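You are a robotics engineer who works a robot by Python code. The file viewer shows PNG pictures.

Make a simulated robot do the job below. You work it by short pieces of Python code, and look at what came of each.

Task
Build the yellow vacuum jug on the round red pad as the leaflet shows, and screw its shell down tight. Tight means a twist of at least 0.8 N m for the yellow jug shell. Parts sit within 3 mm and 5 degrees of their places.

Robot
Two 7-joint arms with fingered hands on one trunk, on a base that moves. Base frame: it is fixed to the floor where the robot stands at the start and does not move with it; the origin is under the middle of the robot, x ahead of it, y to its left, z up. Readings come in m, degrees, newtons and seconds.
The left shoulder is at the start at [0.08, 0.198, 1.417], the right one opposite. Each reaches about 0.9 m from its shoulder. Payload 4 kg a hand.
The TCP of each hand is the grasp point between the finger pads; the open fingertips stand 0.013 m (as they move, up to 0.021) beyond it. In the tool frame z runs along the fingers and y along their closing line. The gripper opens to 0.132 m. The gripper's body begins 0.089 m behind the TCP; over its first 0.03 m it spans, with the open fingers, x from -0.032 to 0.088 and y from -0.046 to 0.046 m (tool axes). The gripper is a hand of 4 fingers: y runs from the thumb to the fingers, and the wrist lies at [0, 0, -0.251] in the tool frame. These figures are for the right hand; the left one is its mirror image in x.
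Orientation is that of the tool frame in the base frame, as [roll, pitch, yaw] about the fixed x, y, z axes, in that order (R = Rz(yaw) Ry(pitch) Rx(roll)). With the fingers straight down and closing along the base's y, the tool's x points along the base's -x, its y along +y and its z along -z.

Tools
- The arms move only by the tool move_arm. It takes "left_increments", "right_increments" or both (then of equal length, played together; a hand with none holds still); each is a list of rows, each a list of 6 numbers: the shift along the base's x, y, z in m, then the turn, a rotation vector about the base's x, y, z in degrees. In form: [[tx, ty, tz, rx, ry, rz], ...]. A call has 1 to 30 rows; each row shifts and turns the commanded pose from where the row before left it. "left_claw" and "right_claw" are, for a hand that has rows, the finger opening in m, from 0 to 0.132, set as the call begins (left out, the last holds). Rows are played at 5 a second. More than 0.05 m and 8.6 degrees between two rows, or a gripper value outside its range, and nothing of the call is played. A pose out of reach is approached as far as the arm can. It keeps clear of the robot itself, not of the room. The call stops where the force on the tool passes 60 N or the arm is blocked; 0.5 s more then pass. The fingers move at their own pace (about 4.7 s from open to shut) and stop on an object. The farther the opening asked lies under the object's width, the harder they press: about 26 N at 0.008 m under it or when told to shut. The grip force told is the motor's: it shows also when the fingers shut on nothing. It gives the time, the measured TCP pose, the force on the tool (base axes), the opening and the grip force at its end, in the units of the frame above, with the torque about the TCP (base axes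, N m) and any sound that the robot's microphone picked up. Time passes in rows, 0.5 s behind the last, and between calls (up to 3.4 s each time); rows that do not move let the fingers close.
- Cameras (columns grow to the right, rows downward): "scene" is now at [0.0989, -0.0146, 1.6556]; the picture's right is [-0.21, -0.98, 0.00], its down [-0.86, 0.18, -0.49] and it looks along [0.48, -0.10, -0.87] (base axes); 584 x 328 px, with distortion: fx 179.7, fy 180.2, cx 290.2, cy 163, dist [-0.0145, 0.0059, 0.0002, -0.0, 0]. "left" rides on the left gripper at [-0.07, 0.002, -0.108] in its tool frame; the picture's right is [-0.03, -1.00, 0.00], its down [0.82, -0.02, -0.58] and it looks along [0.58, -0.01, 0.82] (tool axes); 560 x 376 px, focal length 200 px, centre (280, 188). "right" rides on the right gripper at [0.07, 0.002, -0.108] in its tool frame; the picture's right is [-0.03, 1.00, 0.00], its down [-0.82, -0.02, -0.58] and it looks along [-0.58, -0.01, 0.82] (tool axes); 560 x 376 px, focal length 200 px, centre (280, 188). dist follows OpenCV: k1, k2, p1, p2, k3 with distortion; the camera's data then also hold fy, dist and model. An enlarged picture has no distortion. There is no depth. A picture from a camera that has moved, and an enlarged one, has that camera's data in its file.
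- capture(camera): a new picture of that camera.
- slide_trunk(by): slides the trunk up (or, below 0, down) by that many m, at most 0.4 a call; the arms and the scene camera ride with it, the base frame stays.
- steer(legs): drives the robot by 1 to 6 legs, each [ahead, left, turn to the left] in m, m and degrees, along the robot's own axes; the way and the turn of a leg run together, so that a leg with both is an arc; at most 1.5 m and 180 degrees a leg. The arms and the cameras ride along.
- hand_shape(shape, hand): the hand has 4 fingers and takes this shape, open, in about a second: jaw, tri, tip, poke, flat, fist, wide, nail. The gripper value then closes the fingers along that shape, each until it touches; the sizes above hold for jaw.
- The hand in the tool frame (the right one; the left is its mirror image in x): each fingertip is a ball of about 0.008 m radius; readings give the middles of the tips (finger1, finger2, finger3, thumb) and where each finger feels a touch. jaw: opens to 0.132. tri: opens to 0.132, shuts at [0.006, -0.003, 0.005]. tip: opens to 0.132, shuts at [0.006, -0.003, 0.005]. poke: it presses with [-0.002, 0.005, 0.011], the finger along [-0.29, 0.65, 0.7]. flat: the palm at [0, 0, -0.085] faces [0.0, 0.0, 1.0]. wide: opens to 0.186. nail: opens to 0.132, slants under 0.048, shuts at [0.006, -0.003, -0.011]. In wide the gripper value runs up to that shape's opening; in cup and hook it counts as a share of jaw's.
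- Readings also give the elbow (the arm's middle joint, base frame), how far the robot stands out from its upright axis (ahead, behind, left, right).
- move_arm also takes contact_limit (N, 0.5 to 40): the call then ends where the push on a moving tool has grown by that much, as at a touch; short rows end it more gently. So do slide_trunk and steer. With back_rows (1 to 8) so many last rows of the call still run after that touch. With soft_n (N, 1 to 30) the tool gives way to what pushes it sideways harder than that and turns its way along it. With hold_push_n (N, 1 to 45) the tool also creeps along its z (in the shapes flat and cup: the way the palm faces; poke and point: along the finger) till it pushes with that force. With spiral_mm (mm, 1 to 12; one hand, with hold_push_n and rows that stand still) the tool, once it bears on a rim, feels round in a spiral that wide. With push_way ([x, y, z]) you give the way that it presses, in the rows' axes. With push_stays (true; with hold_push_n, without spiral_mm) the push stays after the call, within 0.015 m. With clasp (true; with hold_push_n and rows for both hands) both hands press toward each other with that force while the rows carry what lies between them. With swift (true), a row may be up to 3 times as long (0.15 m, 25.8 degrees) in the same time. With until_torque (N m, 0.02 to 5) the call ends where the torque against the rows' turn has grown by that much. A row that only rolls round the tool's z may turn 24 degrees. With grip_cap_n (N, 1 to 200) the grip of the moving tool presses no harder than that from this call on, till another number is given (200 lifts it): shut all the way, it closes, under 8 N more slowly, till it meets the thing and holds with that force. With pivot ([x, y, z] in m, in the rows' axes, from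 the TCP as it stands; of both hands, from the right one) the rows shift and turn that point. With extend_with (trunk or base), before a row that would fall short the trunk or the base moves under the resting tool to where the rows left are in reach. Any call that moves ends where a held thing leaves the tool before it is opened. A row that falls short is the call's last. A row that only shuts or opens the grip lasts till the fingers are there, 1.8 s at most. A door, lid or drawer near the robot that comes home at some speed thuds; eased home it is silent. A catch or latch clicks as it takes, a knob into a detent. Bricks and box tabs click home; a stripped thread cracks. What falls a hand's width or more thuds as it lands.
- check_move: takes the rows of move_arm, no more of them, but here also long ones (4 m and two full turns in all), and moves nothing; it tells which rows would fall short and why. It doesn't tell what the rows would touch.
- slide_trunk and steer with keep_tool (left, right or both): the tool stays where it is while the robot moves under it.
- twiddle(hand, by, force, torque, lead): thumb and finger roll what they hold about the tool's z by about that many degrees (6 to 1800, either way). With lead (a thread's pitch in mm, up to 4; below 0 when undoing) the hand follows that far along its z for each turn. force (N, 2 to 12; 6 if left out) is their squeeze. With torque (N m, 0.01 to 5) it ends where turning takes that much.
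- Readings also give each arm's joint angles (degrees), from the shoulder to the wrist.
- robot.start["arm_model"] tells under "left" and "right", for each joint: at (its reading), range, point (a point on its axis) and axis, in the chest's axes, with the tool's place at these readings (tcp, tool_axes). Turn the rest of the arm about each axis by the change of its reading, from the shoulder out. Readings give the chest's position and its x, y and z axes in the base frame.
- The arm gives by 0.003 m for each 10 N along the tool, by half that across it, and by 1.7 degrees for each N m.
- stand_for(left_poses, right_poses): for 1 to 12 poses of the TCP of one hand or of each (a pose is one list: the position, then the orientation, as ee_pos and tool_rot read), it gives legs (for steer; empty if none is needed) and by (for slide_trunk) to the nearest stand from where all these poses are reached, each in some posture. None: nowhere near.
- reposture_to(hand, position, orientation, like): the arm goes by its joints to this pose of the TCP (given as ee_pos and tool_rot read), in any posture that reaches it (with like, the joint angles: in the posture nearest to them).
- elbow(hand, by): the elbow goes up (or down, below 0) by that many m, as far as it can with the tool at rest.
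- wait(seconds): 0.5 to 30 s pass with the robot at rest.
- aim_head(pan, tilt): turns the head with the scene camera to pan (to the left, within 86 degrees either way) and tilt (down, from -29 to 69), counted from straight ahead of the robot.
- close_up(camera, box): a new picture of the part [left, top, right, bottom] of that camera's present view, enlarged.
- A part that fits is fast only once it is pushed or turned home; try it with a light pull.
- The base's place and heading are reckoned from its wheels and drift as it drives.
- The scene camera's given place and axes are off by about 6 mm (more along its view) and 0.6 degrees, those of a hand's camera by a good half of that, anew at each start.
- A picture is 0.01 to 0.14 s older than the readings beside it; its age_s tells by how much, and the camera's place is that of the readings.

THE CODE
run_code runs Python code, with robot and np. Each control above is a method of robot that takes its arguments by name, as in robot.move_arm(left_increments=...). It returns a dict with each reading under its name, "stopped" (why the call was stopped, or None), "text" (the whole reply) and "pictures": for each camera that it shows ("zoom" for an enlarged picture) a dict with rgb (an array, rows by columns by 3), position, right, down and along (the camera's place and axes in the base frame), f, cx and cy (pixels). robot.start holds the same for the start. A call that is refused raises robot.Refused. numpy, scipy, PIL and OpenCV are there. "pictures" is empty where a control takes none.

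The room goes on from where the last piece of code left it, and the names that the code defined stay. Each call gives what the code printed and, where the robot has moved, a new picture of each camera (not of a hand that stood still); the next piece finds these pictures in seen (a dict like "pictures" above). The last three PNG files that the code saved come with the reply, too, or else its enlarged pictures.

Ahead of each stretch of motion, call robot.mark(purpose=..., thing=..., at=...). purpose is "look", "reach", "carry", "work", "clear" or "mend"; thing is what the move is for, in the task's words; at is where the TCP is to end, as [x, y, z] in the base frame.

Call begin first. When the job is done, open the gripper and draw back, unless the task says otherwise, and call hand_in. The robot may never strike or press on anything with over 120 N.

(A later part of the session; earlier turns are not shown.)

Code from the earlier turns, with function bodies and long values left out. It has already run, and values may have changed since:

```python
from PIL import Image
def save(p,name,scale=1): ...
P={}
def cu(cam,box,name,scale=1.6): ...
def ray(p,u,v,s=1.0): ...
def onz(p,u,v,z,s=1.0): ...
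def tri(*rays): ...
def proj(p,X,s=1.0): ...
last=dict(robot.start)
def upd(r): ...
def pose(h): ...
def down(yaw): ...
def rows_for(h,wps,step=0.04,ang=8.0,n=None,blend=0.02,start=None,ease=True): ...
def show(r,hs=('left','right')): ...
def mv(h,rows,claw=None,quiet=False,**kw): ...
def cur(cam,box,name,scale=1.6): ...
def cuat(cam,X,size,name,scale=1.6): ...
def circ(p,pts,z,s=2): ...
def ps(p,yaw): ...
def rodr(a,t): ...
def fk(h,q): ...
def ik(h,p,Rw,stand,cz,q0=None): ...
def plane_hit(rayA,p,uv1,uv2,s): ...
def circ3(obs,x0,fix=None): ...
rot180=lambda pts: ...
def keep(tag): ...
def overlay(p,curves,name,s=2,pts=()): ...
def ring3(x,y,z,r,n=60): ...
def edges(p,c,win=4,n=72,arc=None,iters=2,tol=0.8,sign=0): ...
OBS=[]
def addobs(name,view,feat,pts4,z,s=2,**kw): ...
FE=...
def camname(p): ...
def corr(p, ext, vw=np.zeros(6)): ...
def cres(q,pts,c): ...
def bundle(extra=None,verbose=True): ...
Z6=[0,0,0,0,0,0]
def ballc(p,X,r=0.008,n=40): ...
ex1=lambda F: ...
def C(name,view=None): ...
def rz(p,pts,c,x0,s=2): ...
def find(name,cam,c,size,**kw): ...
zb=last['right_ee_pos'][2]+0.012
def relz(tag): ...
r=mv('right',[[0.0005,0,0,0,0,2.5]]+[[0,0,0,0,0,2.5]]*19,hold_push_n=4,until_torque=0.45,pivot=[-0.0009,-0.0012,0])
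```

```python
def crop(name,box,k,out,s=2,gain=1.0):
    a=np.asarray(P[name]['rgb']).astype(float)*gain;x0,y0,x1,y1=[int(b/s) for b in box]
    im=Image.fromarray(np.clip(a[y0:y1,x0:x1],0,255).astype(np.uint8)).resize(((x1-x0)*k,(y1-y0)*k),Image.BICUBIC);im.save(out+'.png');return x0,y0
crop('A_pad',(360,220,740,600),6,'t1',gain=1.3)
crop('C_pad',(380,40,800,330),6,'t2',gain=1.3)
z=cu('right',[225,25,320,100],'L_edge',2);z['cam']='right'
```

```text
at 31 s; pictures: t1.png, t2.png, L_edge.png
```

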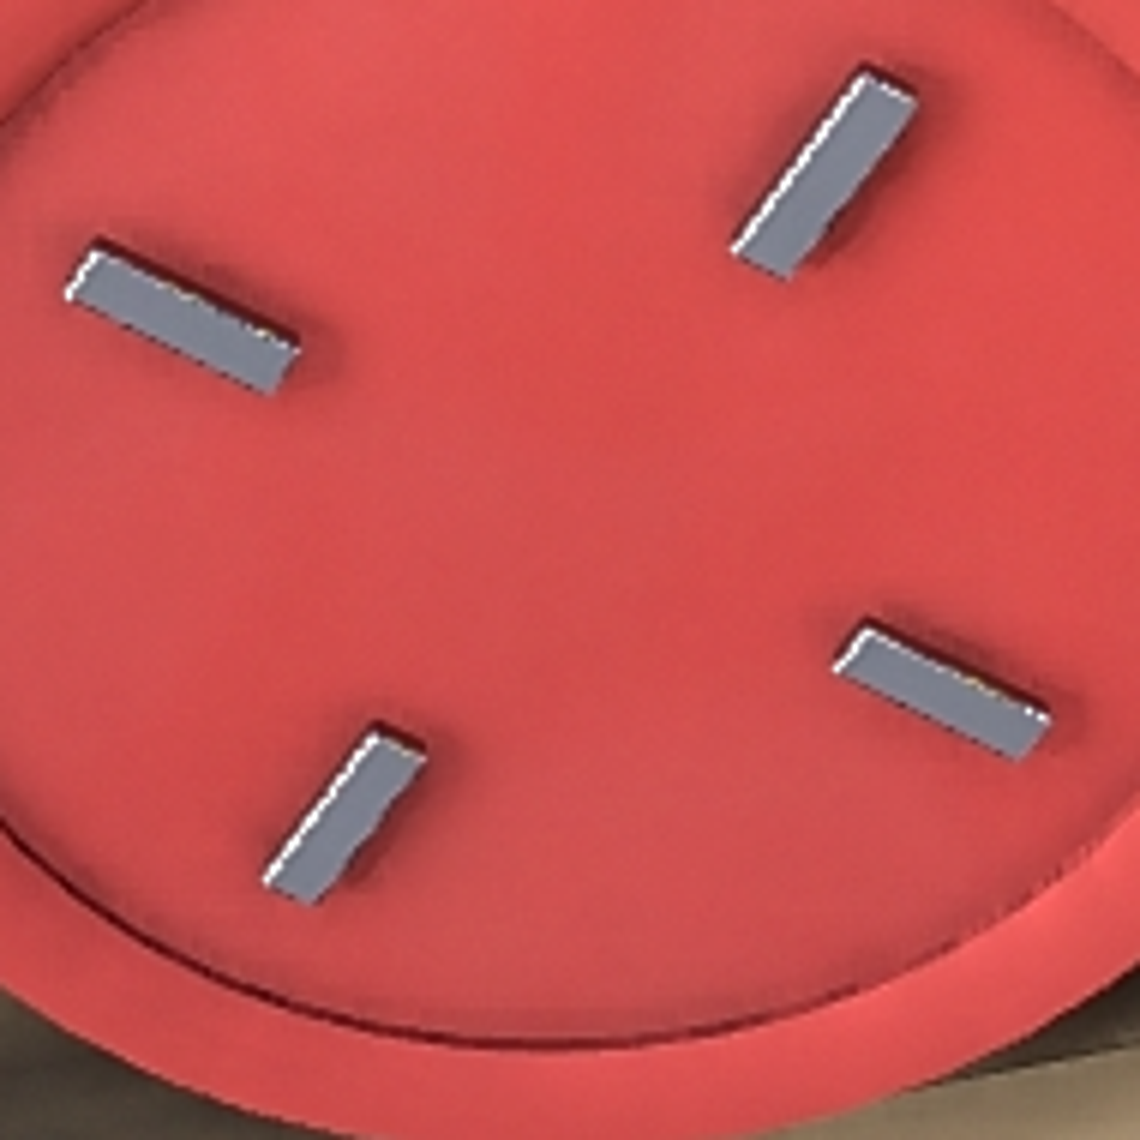

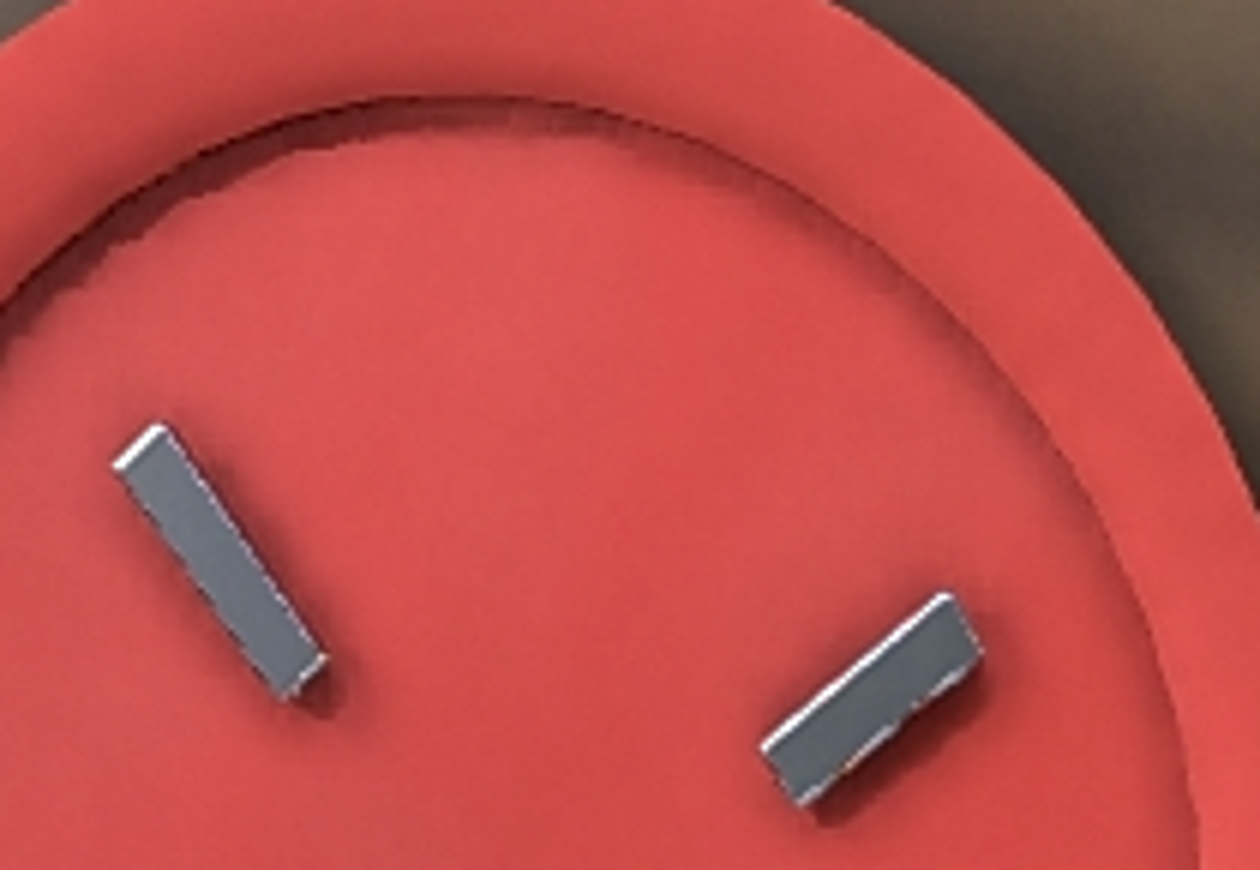

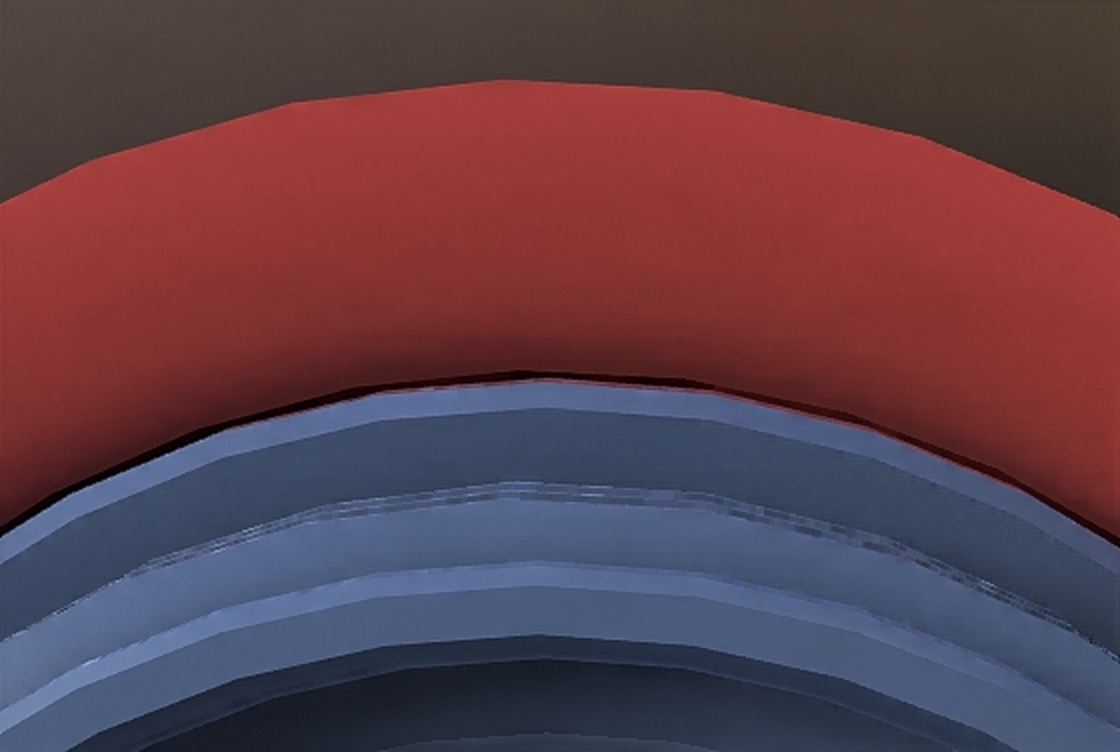

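```python
cuat('right',[0.766,-0.139,0.712],0.1,'L_cup',2)
r=mv('right',[Z6]*6,hold_push_n=12,soft_n=2)
relz('M')
```

```text
t 32.4 stopped: None
right {'ee_pos': [0.5666, -0.2222, 0.7409], 'tool_rot': [-180.0, 0.0, -166.2], 'force': [-1.1, -0.7, 11.0], 'mean force': [-1.22, -1.05, 10.5], 'wrist_torque': [-0.01, 0.08, -0.01], 'gripper_width': 0.1079, 'finger_force': 14.9, 'fingertips': [[0.0182, 0.0576, 0.0057], [-0.0182, 0.0578, 0.0062], [-0.0176, -0.0628, 0.006], [0.0203, -0.0622, 0.0067]], 'touch': [[0.0154, 0.0533, 0.0066], [-0.0166, 0.054, 0.0066], [-0.0157, -0.0581, 0.0051], [0.0193, -0.0573, 0.0028]], 'joint angles': [17.1, -24.1, 27.4, 86.3, 144.9, 109.1, 48.7], 'elbow': [0.2647, -0.2635, 1.03]}
{"right joints allow a turn about the tool's z of": [120.0, -220.0], 'trunk travel left (down, up)': [-0.759, 0.081], 'robot x, y, heading': [0.1304, -0.1159, 25.1], 'chest position': [0.1309, -0.1135, 1.3499]}
M_base [ 0.5665 -0.2254  0.7529  0.0203] 56
M_pad [ 0.5673 -0.2247  0.7262  0.0773] 32
[ 0.5661 -0.2255  0.7534] [ 0.5665 -0.2249  0.7276] [-0.0004 -0.0006  0.0258]
at 32 s; pictures: scene, L_cup.png, M_base.png, M_pad.png
```

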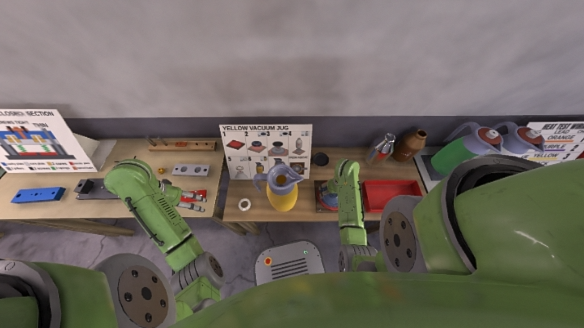

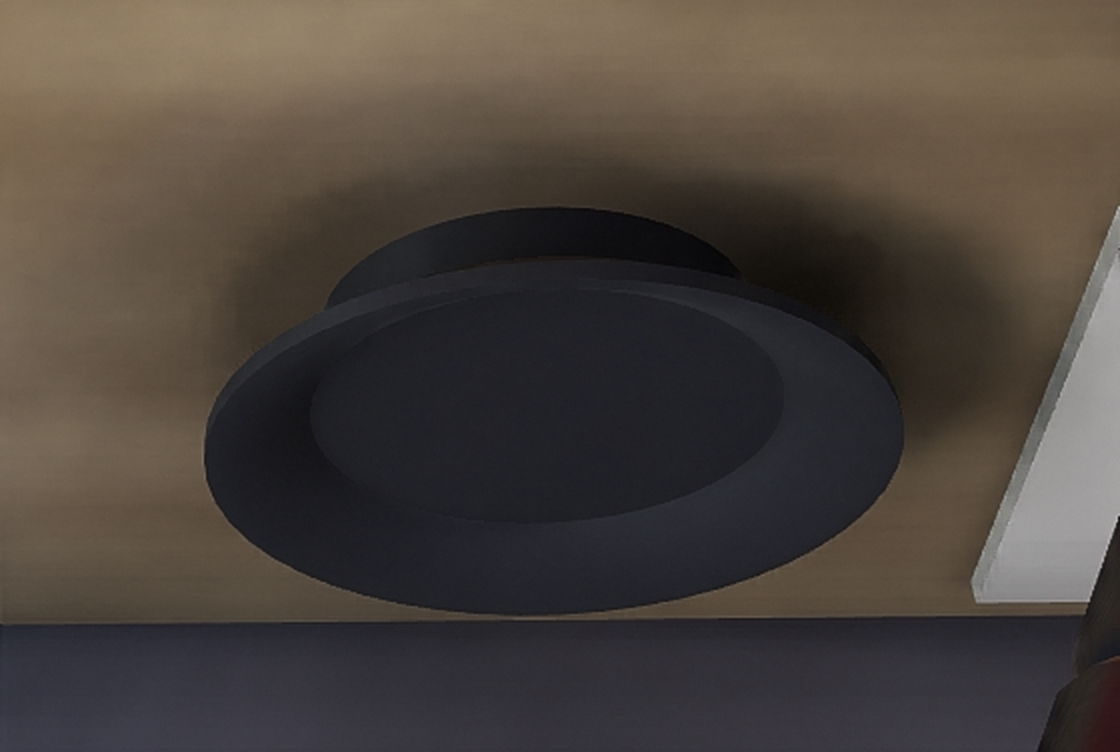

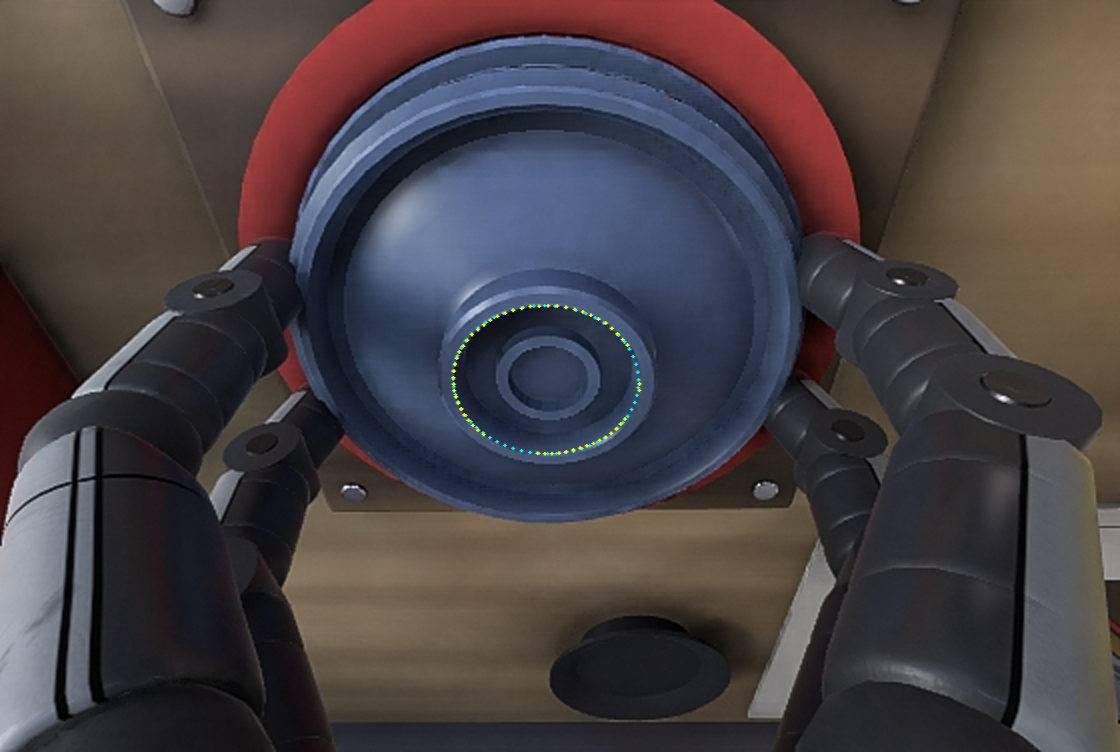

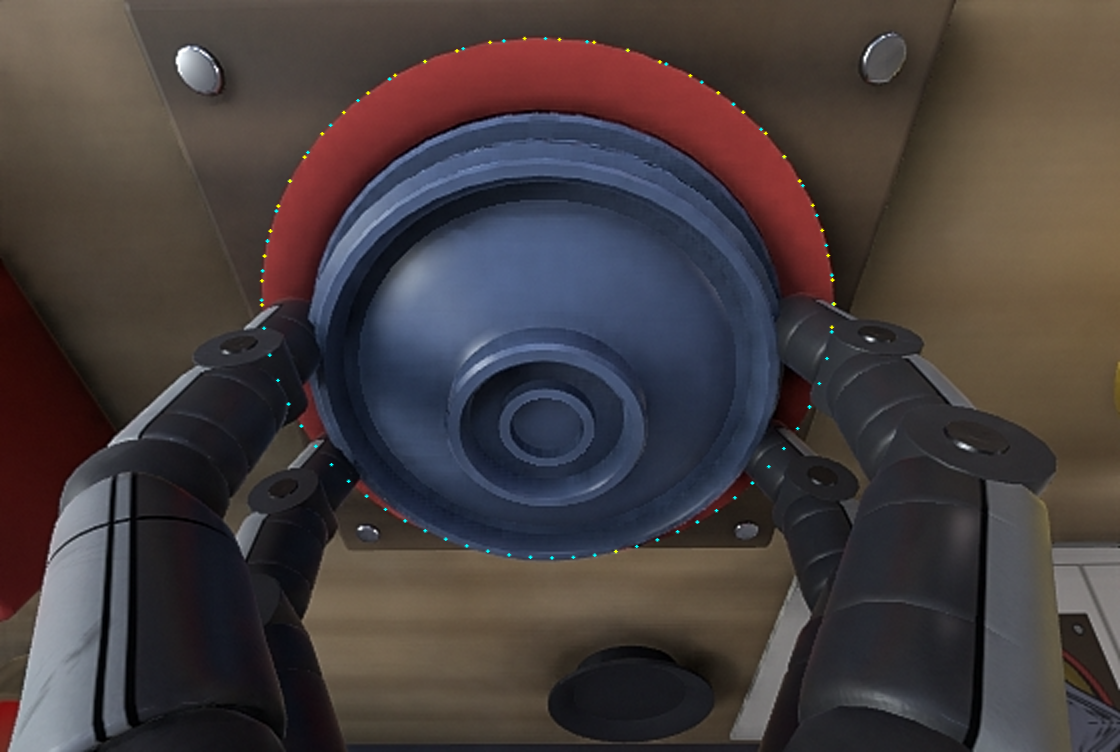

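```python
addobs('L_cup','L','cup',[(205,455),(904,435),(560,277),(535,615)],0.7185,arc=[(180,0)])
q=C('L_cup');print('foot',rz(q,[(330,297),(420,229),(555,207),(680,232),(738,272)],FE['cup'],[0.703,0.029]),'leaflet back',onz(q,973,595,0.703,2))
robot.mark(purpose='clear',thing='jug base',at=[0.567,-0.222,0.785])
r=mv('right',[[0,0,0.0035,0,0,0],Z6,Z6],claw=0.126,quiet=True);print(r['right_ee_pos'],r['right_gripper_width'],r.get('right_touch'))
if r['right_gripper_width']>0.12 and not r['stopped']:
    robot.mark(purpose='reach',thing='black rubber cup',at=[0.7655,-0.1395,0.7205])
    rows=rows_for('right',[([0.567,-0.222,0.785],None),([0.675,-0.215,0.80],down(250)),([0.75,-0.175,0.785],down(278)),([0.7655,-0.1395,0.757],down(283))],step=0.03)
    print(len(rows),robot.check_move(right_increments=rows+[[0,0,-0.037,0,0,0]])['text'])
    r=mv('right',rows)
    c=find('N_cup','right',FE['cup'],0.13,win=10,arc=[(150,30)],iters=3)
```

```text
L_cup cup 35 [ 0.7769 -0.1376  0.7185  0.047 ]
foot (array([0.7008, 0.0292]), array([ 0.63,  0.52, -0.03, -0.73, -0.4 ])) leaflet back [ 0.8292 -0.0477  0.703 ]
[0.5663, -0.2216, 0.7397] 0.1254 None
15 every row is in reach
right fingertips at the last pose, as now bent (base frame): [[0.701, -0.174, 0.714], [0.692, -0.14, 0.714], [0.832, -0.107, 0.714], [0.84, -0.143, 0.715]]
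t 37.0 stopped: None
right {'ee_pos': [0.7658, -0.141, 0.7575], 'tool_rot': [179.7, 0.1, -76.7], 'force': [0.3, 0.0, -0.2], 'wrist_torque': [-0.02, 0.04, 0.0], 'gripper_width': 0.1271, 'finger_force': 0.1, 'fingertips': [[0.018, 0.0711, 0.0053], [-0.0174, 0.0705, 0.0062], [-0.0175, -0.0716, 0.0057], [0.0195, -0.0715, 0.0057]], 'joint angles': [10.8, 20.7, 19.4, 42.1, 149.7, 99.0, -29.7], 'elbow': [0.4771, -0.2138, 1.085]}
{"right joints allow a turn about the tool's z of": [200.0, -140.0], 'trunk travel left (down, up)': [-0.759, 0.081], 'robot x, y, heading': [0.1304, -0.1159, 25.1], 'chest position': [0.1341, -0.1139, 1.3492]}
N_cup [ 0.7641 -0.1411  0.7185  0.0455] 49
at 37 s; pictures: scene, right, N_cup.png
```

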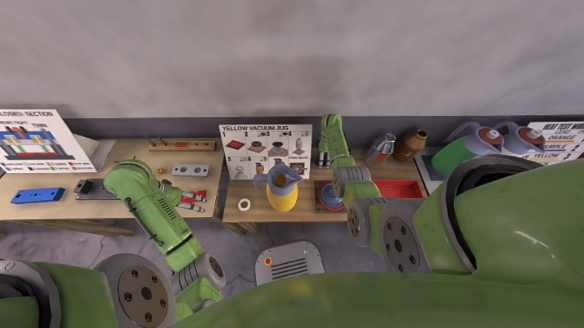

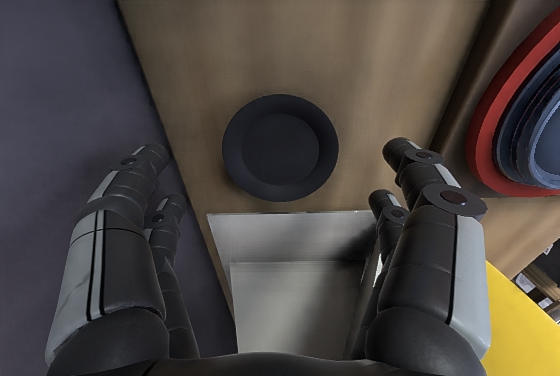

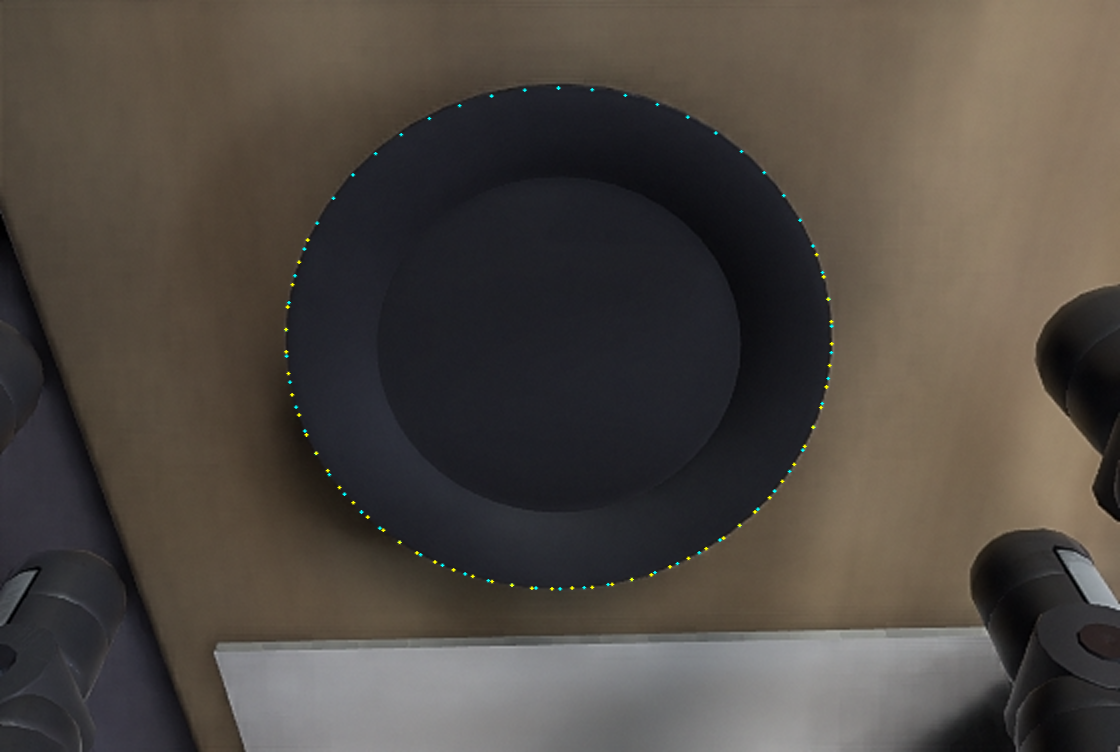

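```python
keep('N')
z=cu('right',[455,30,560,205],'N_side',2);z['cam']='right'
z=cu('right',[462,110,540,200],'N_side2',2);z['cam']='right'
def addauto(name,view,feat,c=None,**kw):
    pts,c=edges(C(name,'none'),FE[feat] if c is None else c,**kw);OBS[:]=[o for o in OBS if not(o[1]==view and o[2]==feat)];OBS.append((P[name],view,feat,pts));print(name,feat,len(pts),c)
    if feat not in FE: FE[feat]=c
addauto('N_cup','N','cup',win=10,arc=[(150,30)],iters=3)
addauto('I_pad','I','pad',win=8,arc=[(20,160)],iters=3)
addauto('L_pad','L','pad',win=8,arc=[(10,170)],iters=3)
bundle(ex1)
cuat('scene',[0.567,-0.224,0.73],0.17,'N_s',2)
```

```text
N_cup cup 49 [ 0.7641 -0.1411  0.7185  0.0455]
I_pad pad 20 [ 0.5681 -0.2243  0.7262  0.0766]
L_pad pad 31 [ 0.5678 -0.2249  0.7262  0.0765]
rms 0.3191531605539249
right [ 1.4751 -2.3753  4.1054] [ 0.0469 -0.0157  0.0928] +- [0.5797 0.838  0.99  ]
A [ 0.901  -1.911  -0.7049] [-0.0099 -0.0279 -0.0336]
B [-0.0279 -0.3366  0.7833] [0.081  0.0006 0.0296]
C [-0.4424 -0.4358 -0.434 ] [-0.0448  0.0536  0.0774]
D [ 0.1775 -0.1858  0.0938] [-0.0357  0.0094 -0.0018]
E [-0.     -0.      0.1534] [ 0.0007 -0.0162 -0.    ]
I [ 0.3092  0.0494 -0.0857] [ 0.0037 -0.0149  0.0056]
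L [-0.1458  0.6566  0.1293] [-0.0182  0.0354 -0.1142]
N [ 0.1118  0.2897 -0.1897] [ 0.0088 -0.0141 -0.0043]
boss [ 0.783  -0.2893  0.7312  0.0201] +- [0.0007 0.0006 0.001  0.0001]
bossE [ 0.7794 -0.2922  0.7312  0.02  ] +- [0.001  0.0009 0.001  0.0002]
btop [ 0.7829 -0.2898  0.721   0.0581] +- [0.0007 0.0007 0.001  0.0002]
cup [ 0.7652 -0.1405  0.7189  0.0451] +- [0.0006 0.0006 0.0011 0.0001]
pad [ 0.5682 -0.2252  0.7263  0.0763] +- [0.0005 0.0005 0.0012 0.0002]
at 37 s; pictures: N_side.png, N_side2.png, N_s.png
```

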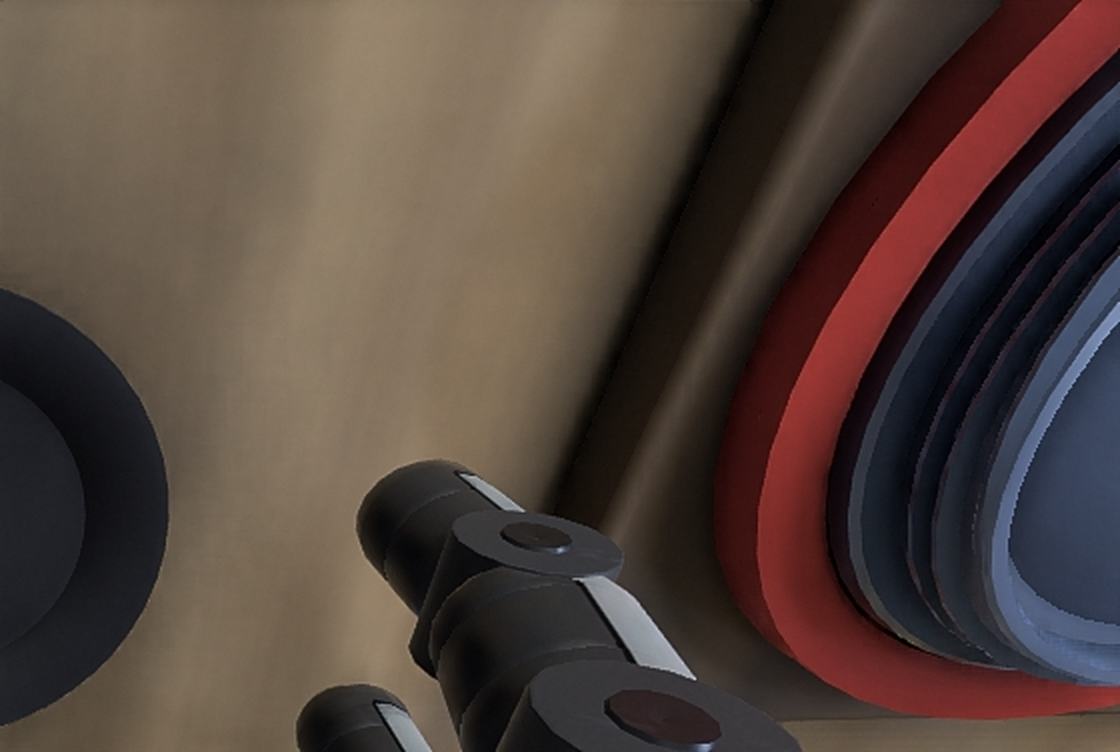

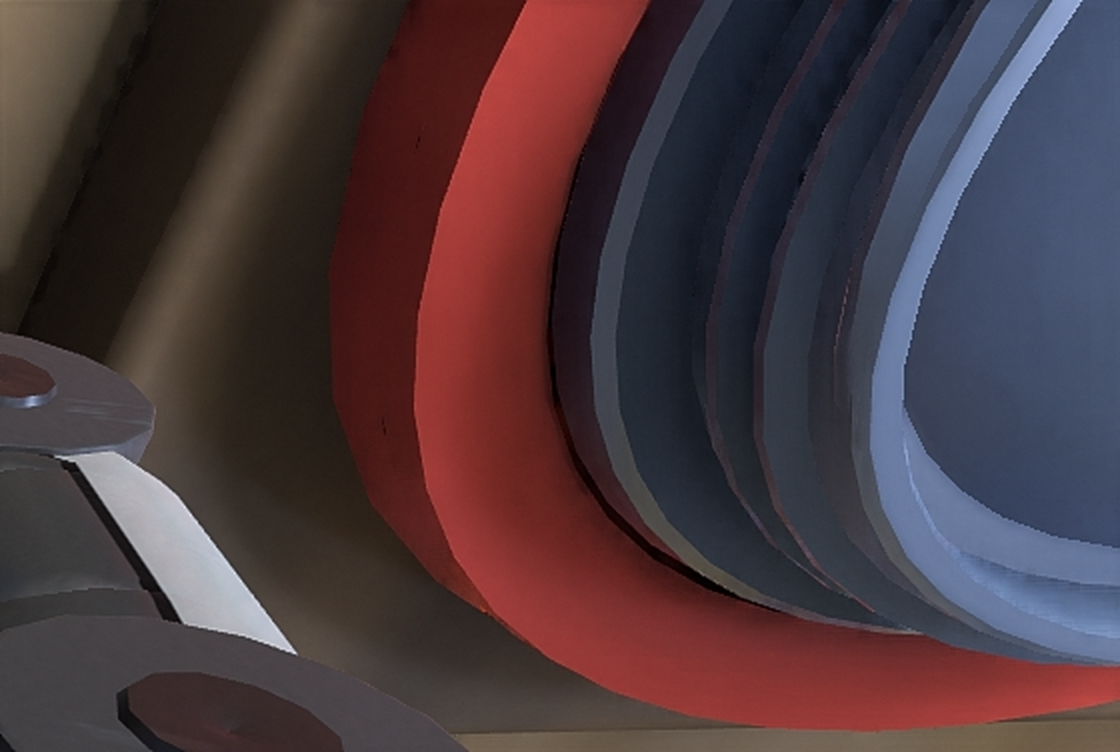

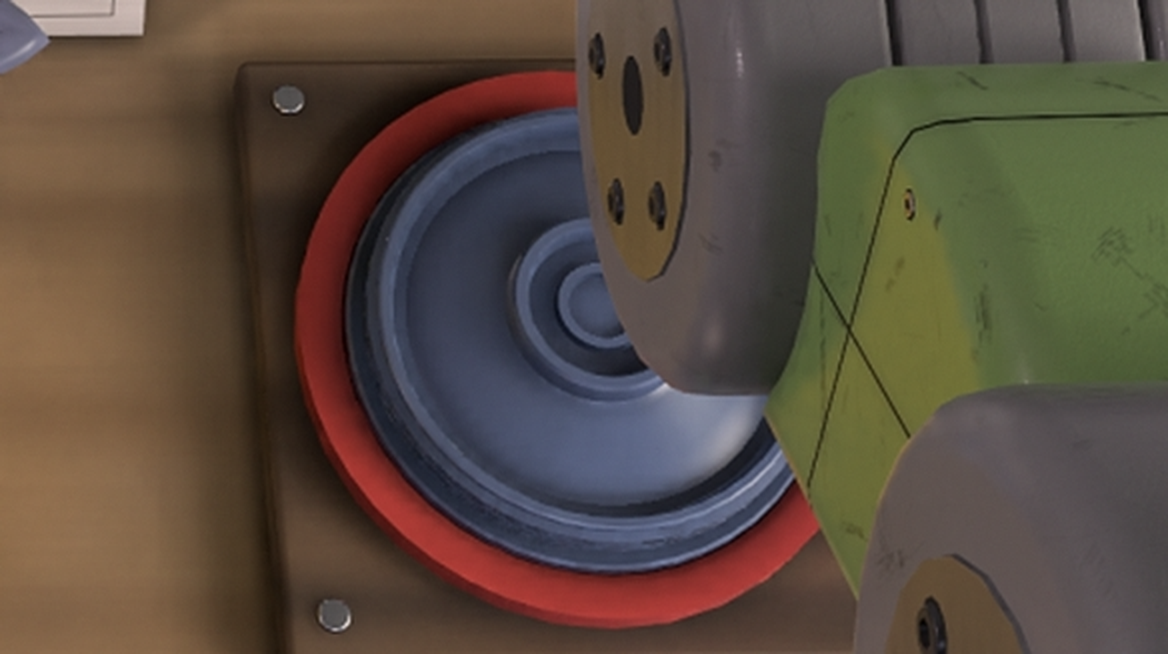

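```python
OBS.append((P['N_side'],'N','pad',(np.array([(1080,0),(960,150),(880,240),(800,378),(765,480),(757,560),(770,620),(800,663),(880,703),(1000,718)])+.5)/2-.5))
bundle(ex1,verbose=False);print(FE['pad'],FE['cup'])
q=C('N_side2');cp=FE['pad']
def zat(p,uv,c,r,s=2,far=False):
    o,d=ray(p,*uv,s);a=d[:2]@d[:2];b=(o[:2]-c[:2])@d[:2];cc=(o[:2]-c[:2])@(o[:2]-c[:2])-r*r
    t=(-b+(1 if far else -1)*np.sqrt(b*b-a*cc))/a;return round(float(o[2]+t*d[2]),4)
for n,uv,rr in [('pad bottom',(331,320),0.0763),('pad top',(417,320),0.0763),('pad inner',(548,320),0.0646),('flange low',(553,320),0.0638),('flange top',(593,320),0.0638),('bevel',(617,320),0.0627),('thr1',(712,320),0.06),('thr2',(767,320),0.06),('thr3',(846,320),0.059)]: print(n,zat(q,uv,cp,rr))
qa=C('A_base');print('on table',zat(qa,(540,53),FE['boss'],0.0638),zat(qa,(540,70),FE['boss'],0.0638))
qa=C('B_base');print('on table',zat(qa,(704,115),FE['boss'],0.0638),zat(qa,(697,122),FE['boss'],0.0638))
qa=C('A_pad');print('pad far wall',zat(qa,(545,566),cp,0.0646,far=True),zat(qa,(545,570),cp,0.0646,far=True),'near edge',zat(qa,(550,174),cp,0.0646),'plate',zat(qa,(560,120),cp,0.0763))
crop('C_pad',(120,670,360,752),8,'t1',gain=1.6);crop('A_base',(420,30,660,190),8,'t2',gain=1.6);crop('N_side2',(480,280,800,640),5,'t3',gain=2.5)
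```

```text
[ 0.568  -0.2252  0.7268  0.0761] [ 0.7653 -0.1405  0.7185  0.0451]
pad bottom 0.7174
pad top 0.7268
pad inner 0.7249
flange low 0.7244
flange top 0.7282
bevel 0.729
thr1 0.734
thr2 0.7383
thr3 0.7428
on table 0.7031 0.7067
on table 0.7065 0.7102
pad far wall 0.7228 0.7246 near edge 0.7241 plate 0.718
at 37 s; pictures: t1.png, t2.png, t3.png
```

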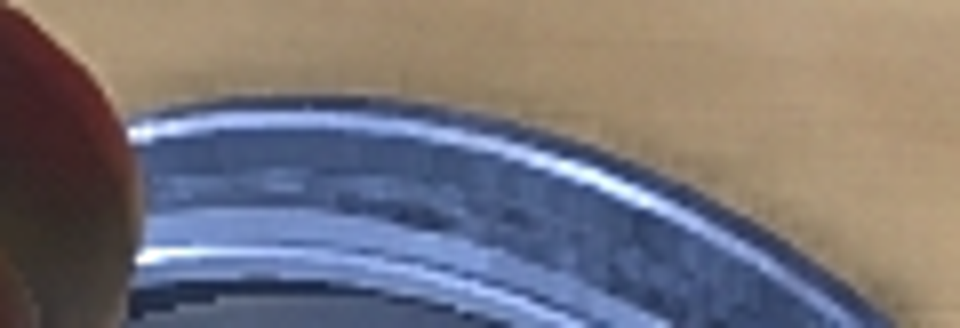

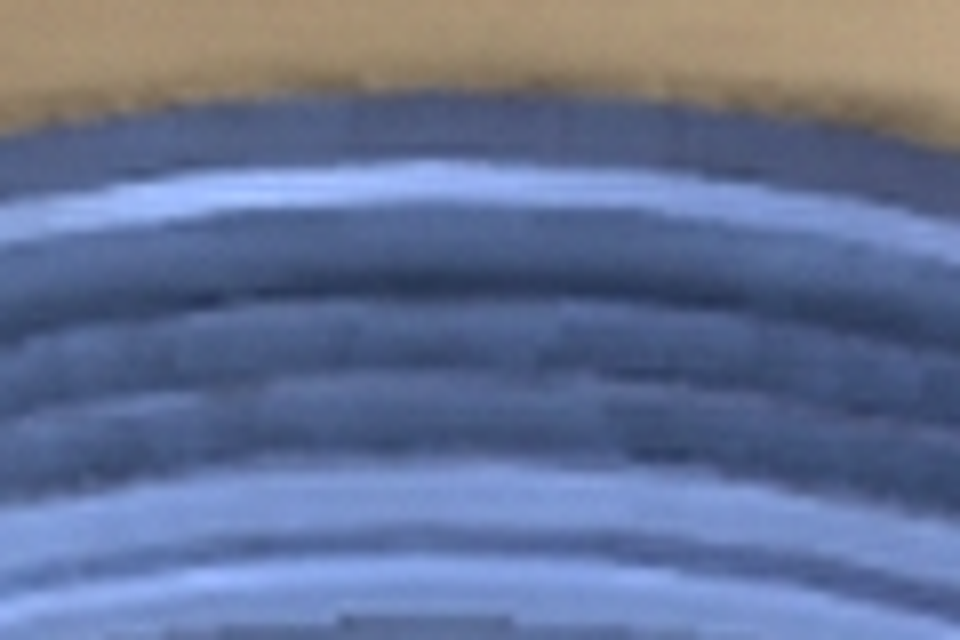

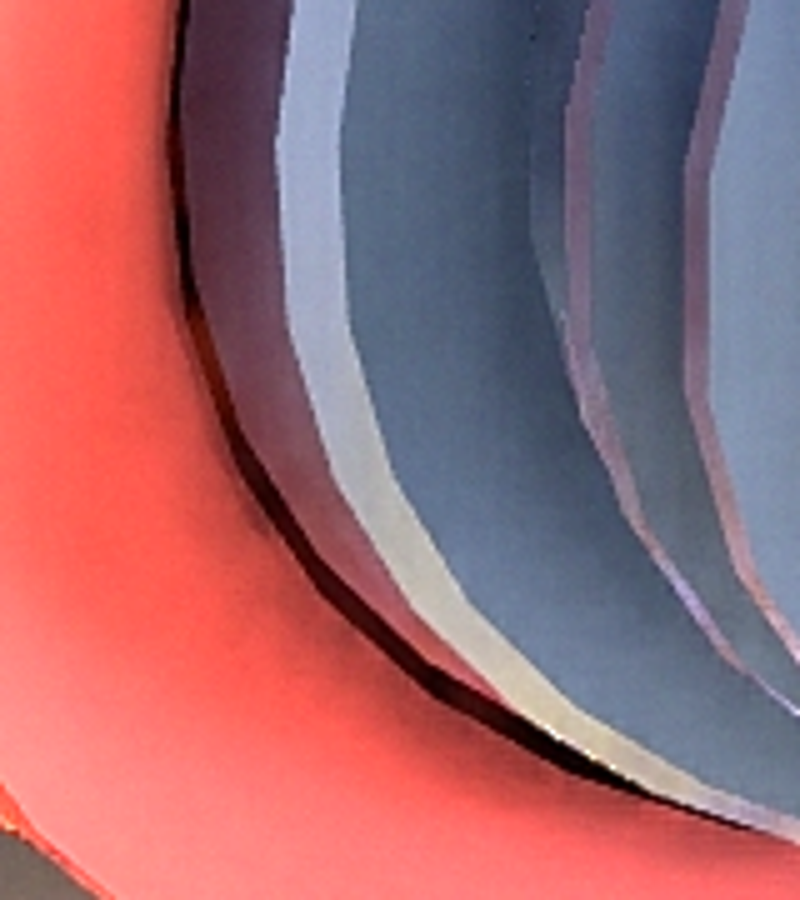

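```python
r=mv('right',rows_for('right',[([0.765,-0.1407,0.7208],down(283))],step=0.013),claw=0.104,quiet=True);print(r['right_ee_pos'],r['right_force'],r['right_fingertips'])
r=mv('right',[Z6]*3,claw=0.07,grip_cap_n=10)
c=find('O_cup','right',FE['cup'],0.13,win=10,arc=[(45,135),(235,305)],iters=3)
```

```text
[0.7643, -0.1404, 0.7196] [0.0, -0.1, 0.1] [[0.0179, 0.0554, 0.0055], [-0.0176, 0.0547, 0.006], [-0.0179, -0.0574, 0.0058], [0.0195, -0.0579, 0.0055]]
t 39.8 stopped: None
right {'ee_pos': [0.7642, -0.1402, 0.7195], 'tool_rot': [-179.9, 0.1, -77.3], 'force': [0.4, 0.2, 0.2], 'mean force': [0.01, 0.14, 0.01], 'wrist_torque': [-0.01, 0.01, -0.01], 'gripper_width': 0.0773, 'finger_force': 9.9, 'fingertips': [[0.0189, 0.0442, 0.0048], [-0.0178, 0.0427, 0.0049], [-0.0182, -0.0488, 0.0047], [0.0187, -0.0494, 0.0059]], 'touch': [[0.0159, 0.0388, 0.0029], [-0.0167, 0.0392, 0.0027], [-0.0168, -0.0447, 0.0023], [0.018, -0.0436, 0.0029]], 'joint angles': [10.7, 25.7, 12.0, 37.1, 154.0, 88.9, -24.8], 'elbow': [0.485, -0.2129, 1.0886]}
{"right joints allow a turn about the tool's z of": [190.0, -150.0], 'trunk travel left (down, up)': [-0.759, 0.081], 'robot x, y, heading': [0.1304, -0.1159, 25.1], 'chest position': [0.1339, -0.114, 1.3492]}
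O_cup [ 0.768  -0.1391  0.7185  0.0467] 25
at 40 s; pictures: scene, right, O_cup.png
```

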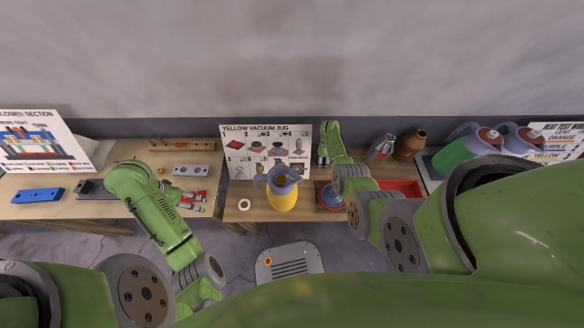

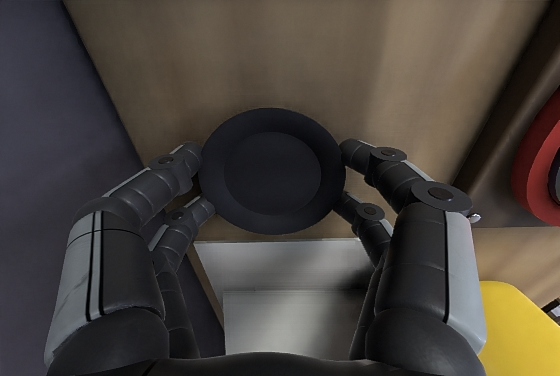

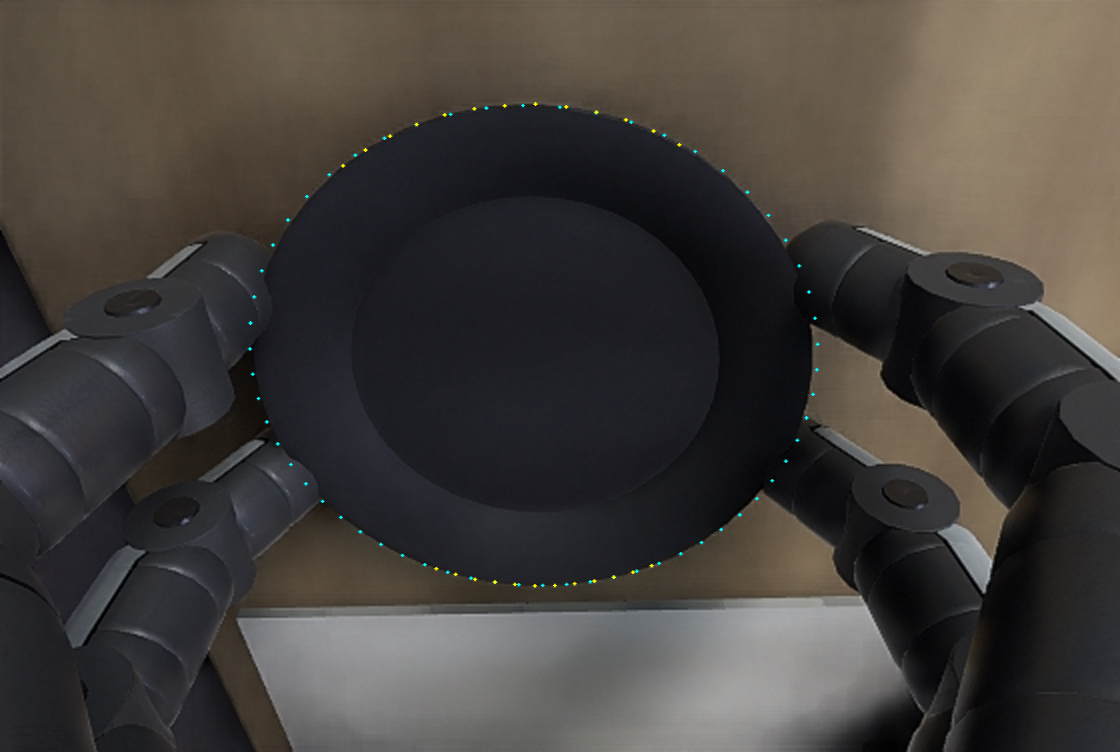

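```python
robot.mark(purpose='carry',thing='black rubber cup',at=[0.5645,-0.2262,0.763])
rows=rows_for('right',[([0.763,-0.147,0.76],None),([0.69,-0.195,0.80],None),([0.58,-0.224,0.805],None),([0.5645,-0.2262,0.795],None),([0.5645,-0.2262,0.782],down(283))],step=0.03,blend=0.025)
r=mv('right',rows)
def findr(name,cam,c,size,r,**kw):
    c2=find(name,cam,c,size,**kw);o=C(name)['position'];a=o+(c2[:3]-o)*r/c2[3];print('   by size:',a);return a
p,R=pose('right')
a=findr('P_cup','right',[0.5675,-0.2255,p[2]+0.001,0.0451],0.14,0.0451,win=12,arc=[(40,140),(235,305),(180,200),(340,0)],iters=3)
b=findr('P_pad','right',FE['pad'],0.22,FE['pad'][3],win=8,arc=[(0,180)],iters=3)
```

```text
t 42.5 stopped: None
right {'ee_pos': [0.5643, -0.2281, 0.7818], 'tool_rot': [-179.6, -0.5, -76.6], 'force': [0.5, -0.1, 0.1], 'wrist_torque': [0.0, -0.05, -0.03], 'gripper_width': 0.0773, 'finger_force': 9.8, 'fingertips': [[0.0189, 0.0442, 0.0048], [-0.0178, 0.0427, 0.0049], [-0.0182, -0.0488, 0.0047], [0.0187, -0.0494, 0.0059]], 'touch': [[0.0154, 0.0392, 0.0029], [-0.0166, 0.039, 0.0031], [-0.0168, -0.0446, 0.0032], [0.0178, -0.0437, 0.0035]], 'joint angles': [17.6, -32.6, 41.1, 85.9, 141.4, 115.3, -44.3], 'elbow': [0.2591, -0.264, 1.0456]}
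{"right joints allow a turn about the tool's z of": [220.0, -130.0], 'trunk travel left (down, up)': [-0.759, 0.081], 'robot x, y, heading': [0.1304, -0.1159, 25.1], 'chest position': [0.1333, -0.1143, 1.349]}
P_cup [ 0.5683 -0.2263  0.7828  0.0453] 31
   by size: [ 0.5683 -0.2265  0.7832]
P_pad [ 0.5677 -0.2241  0.7268  0.0759] 34
   by size: [ 0.5677 -0.2239  0.7263]
at 42 s; pictures: scene, right, P_cup.png, P_pad.png
```

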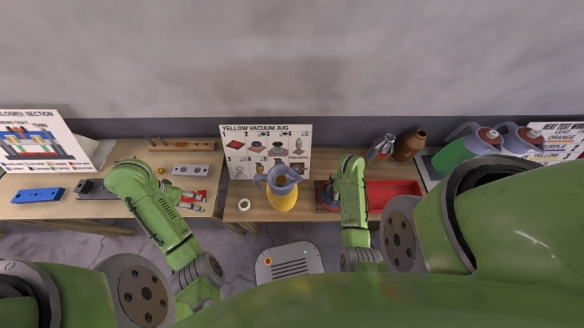

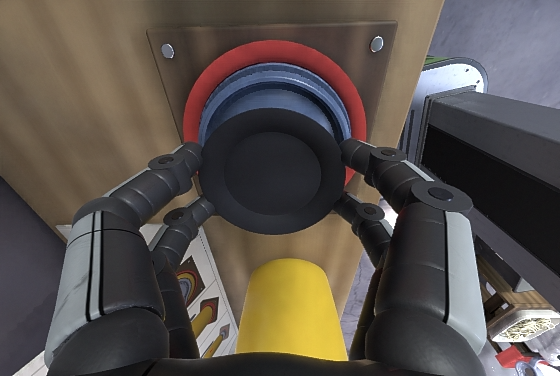

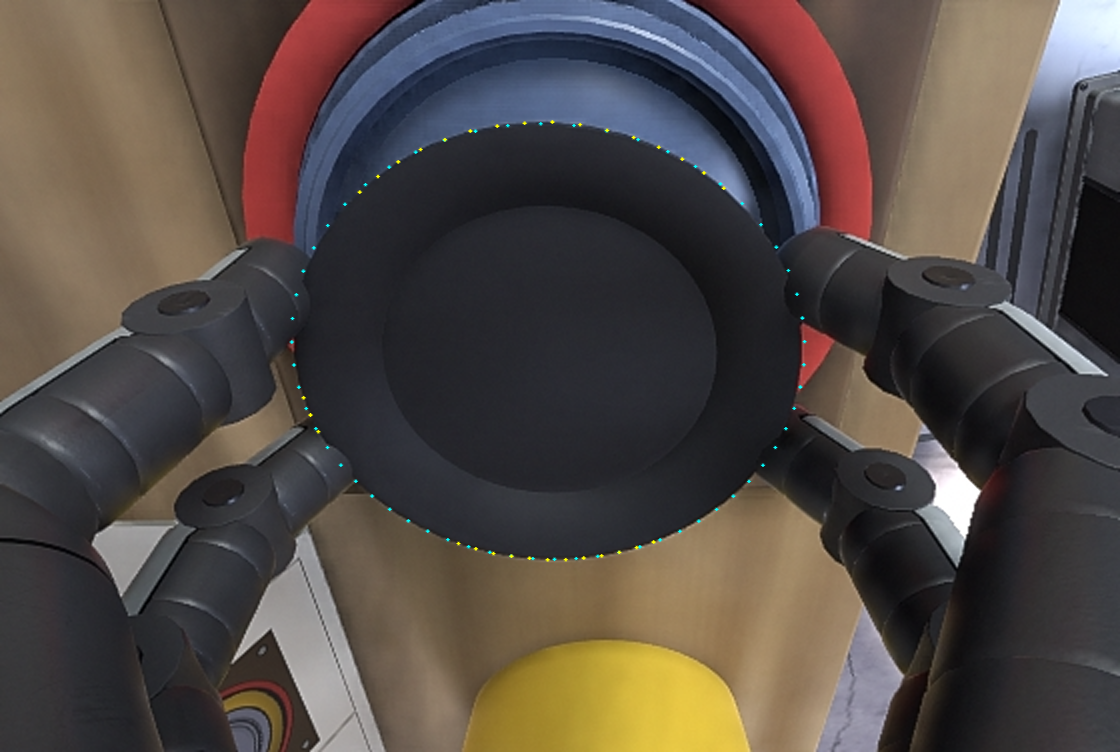

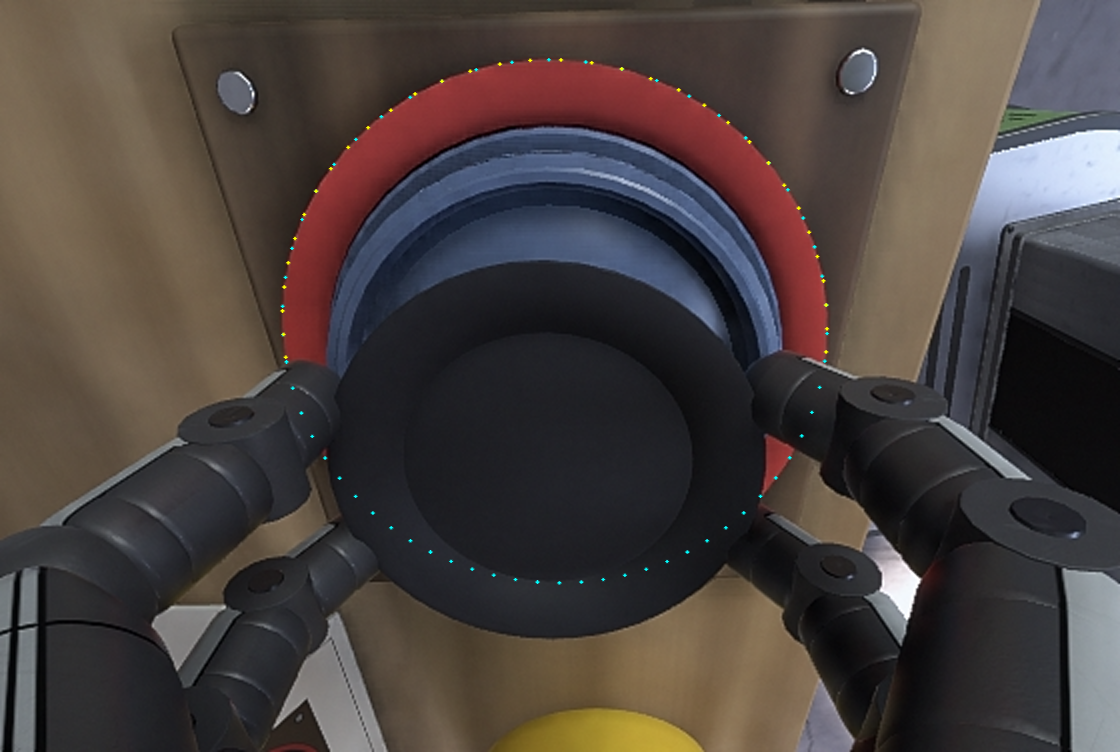

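```python
keep('P')
r=mv('right',[[-0.001,0.0018,-0.005,0,0,0],[0,0,-0.005,0,0,0]]+[[0,0,-0.002,0,0,0]]*8,contact_limit=5)
p,R=pose('right')
a=findr('Q_cup','right',[0.5675,-0.2245,p[2]+0.001,0.0451],0.14,0.0451,win=12,arc=[(40,140),(235,305),(180,200),(340,0)],iters=3)
b=findr('Q_pad','right',FE['pad'],0.22,FE['pad'][3],win=8,arc=[(0,180)],iters=3);print(a-b)
```

```text
t 45.2 stopped: stopped in row 10 (right hand): the force on the tool changed by as much as was asked; the commanded pose now lies on the row's line, as far along as the tool got
right {'ee_pos': [0.5664, -0.2228, 0.7604], 'tool_rot': [-179.5, -0.3, -76.6], 'force': [4.9, 0.4, 0.0], 'wrist_torque': [0.03, -0.12, -0.01], 'gripper_width': 0.0686, 'finger_force': 9.8, 'fingertips': [[0.0185, 0.0348, 0.005], [-0.0178, 0.0353, 0.0049], [-0.0178, -0.0429, 0.0056], [0.0184, -0.0459, 0.0061]], 'touch': [[0.0161, 0.0421, -0.0112], [-0.0173, 0.0382, -0.0095], [-0.0153, -0.0423, 0.0036], [0.0174, -0.0401, 0.0006]], 'joint angles': [17.0, -30.5, 37.8, 84.0, 144.0, 110.2, -41.1], 'elbow': [0.2603, -0.2662, 1.0415]}
{"right joints allow a turn about the tool's z of": [210.0, -130.0], 'trunk travel left (down, up)': [-0.759, 0.081], 'robot x, y, heading': [0.1305, -0.1159, 25.1], 'chest position': [0.1341, -0.1139, 1.349], 'stopped in row 10 (right hand)': "the force on the tool changed by as much as was asked; the commanded pose now lies on the row's line, as far along as the tool got"}
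Q_cup [ 0.5682 -0.2207  0.7614  0.0472] 19
   by size: [ 0.5687 -0.2238  0.7659]
Q_pad [ 0.5688 -0.2248  0.7268  0.0758] 34
   by size: [ 0.5687 -0.2245  0.7261]
[-0.0001  0.0007  0.0397]
at 45 s; pictures: scene, right, Q_cup.png, Q_pad.png
```

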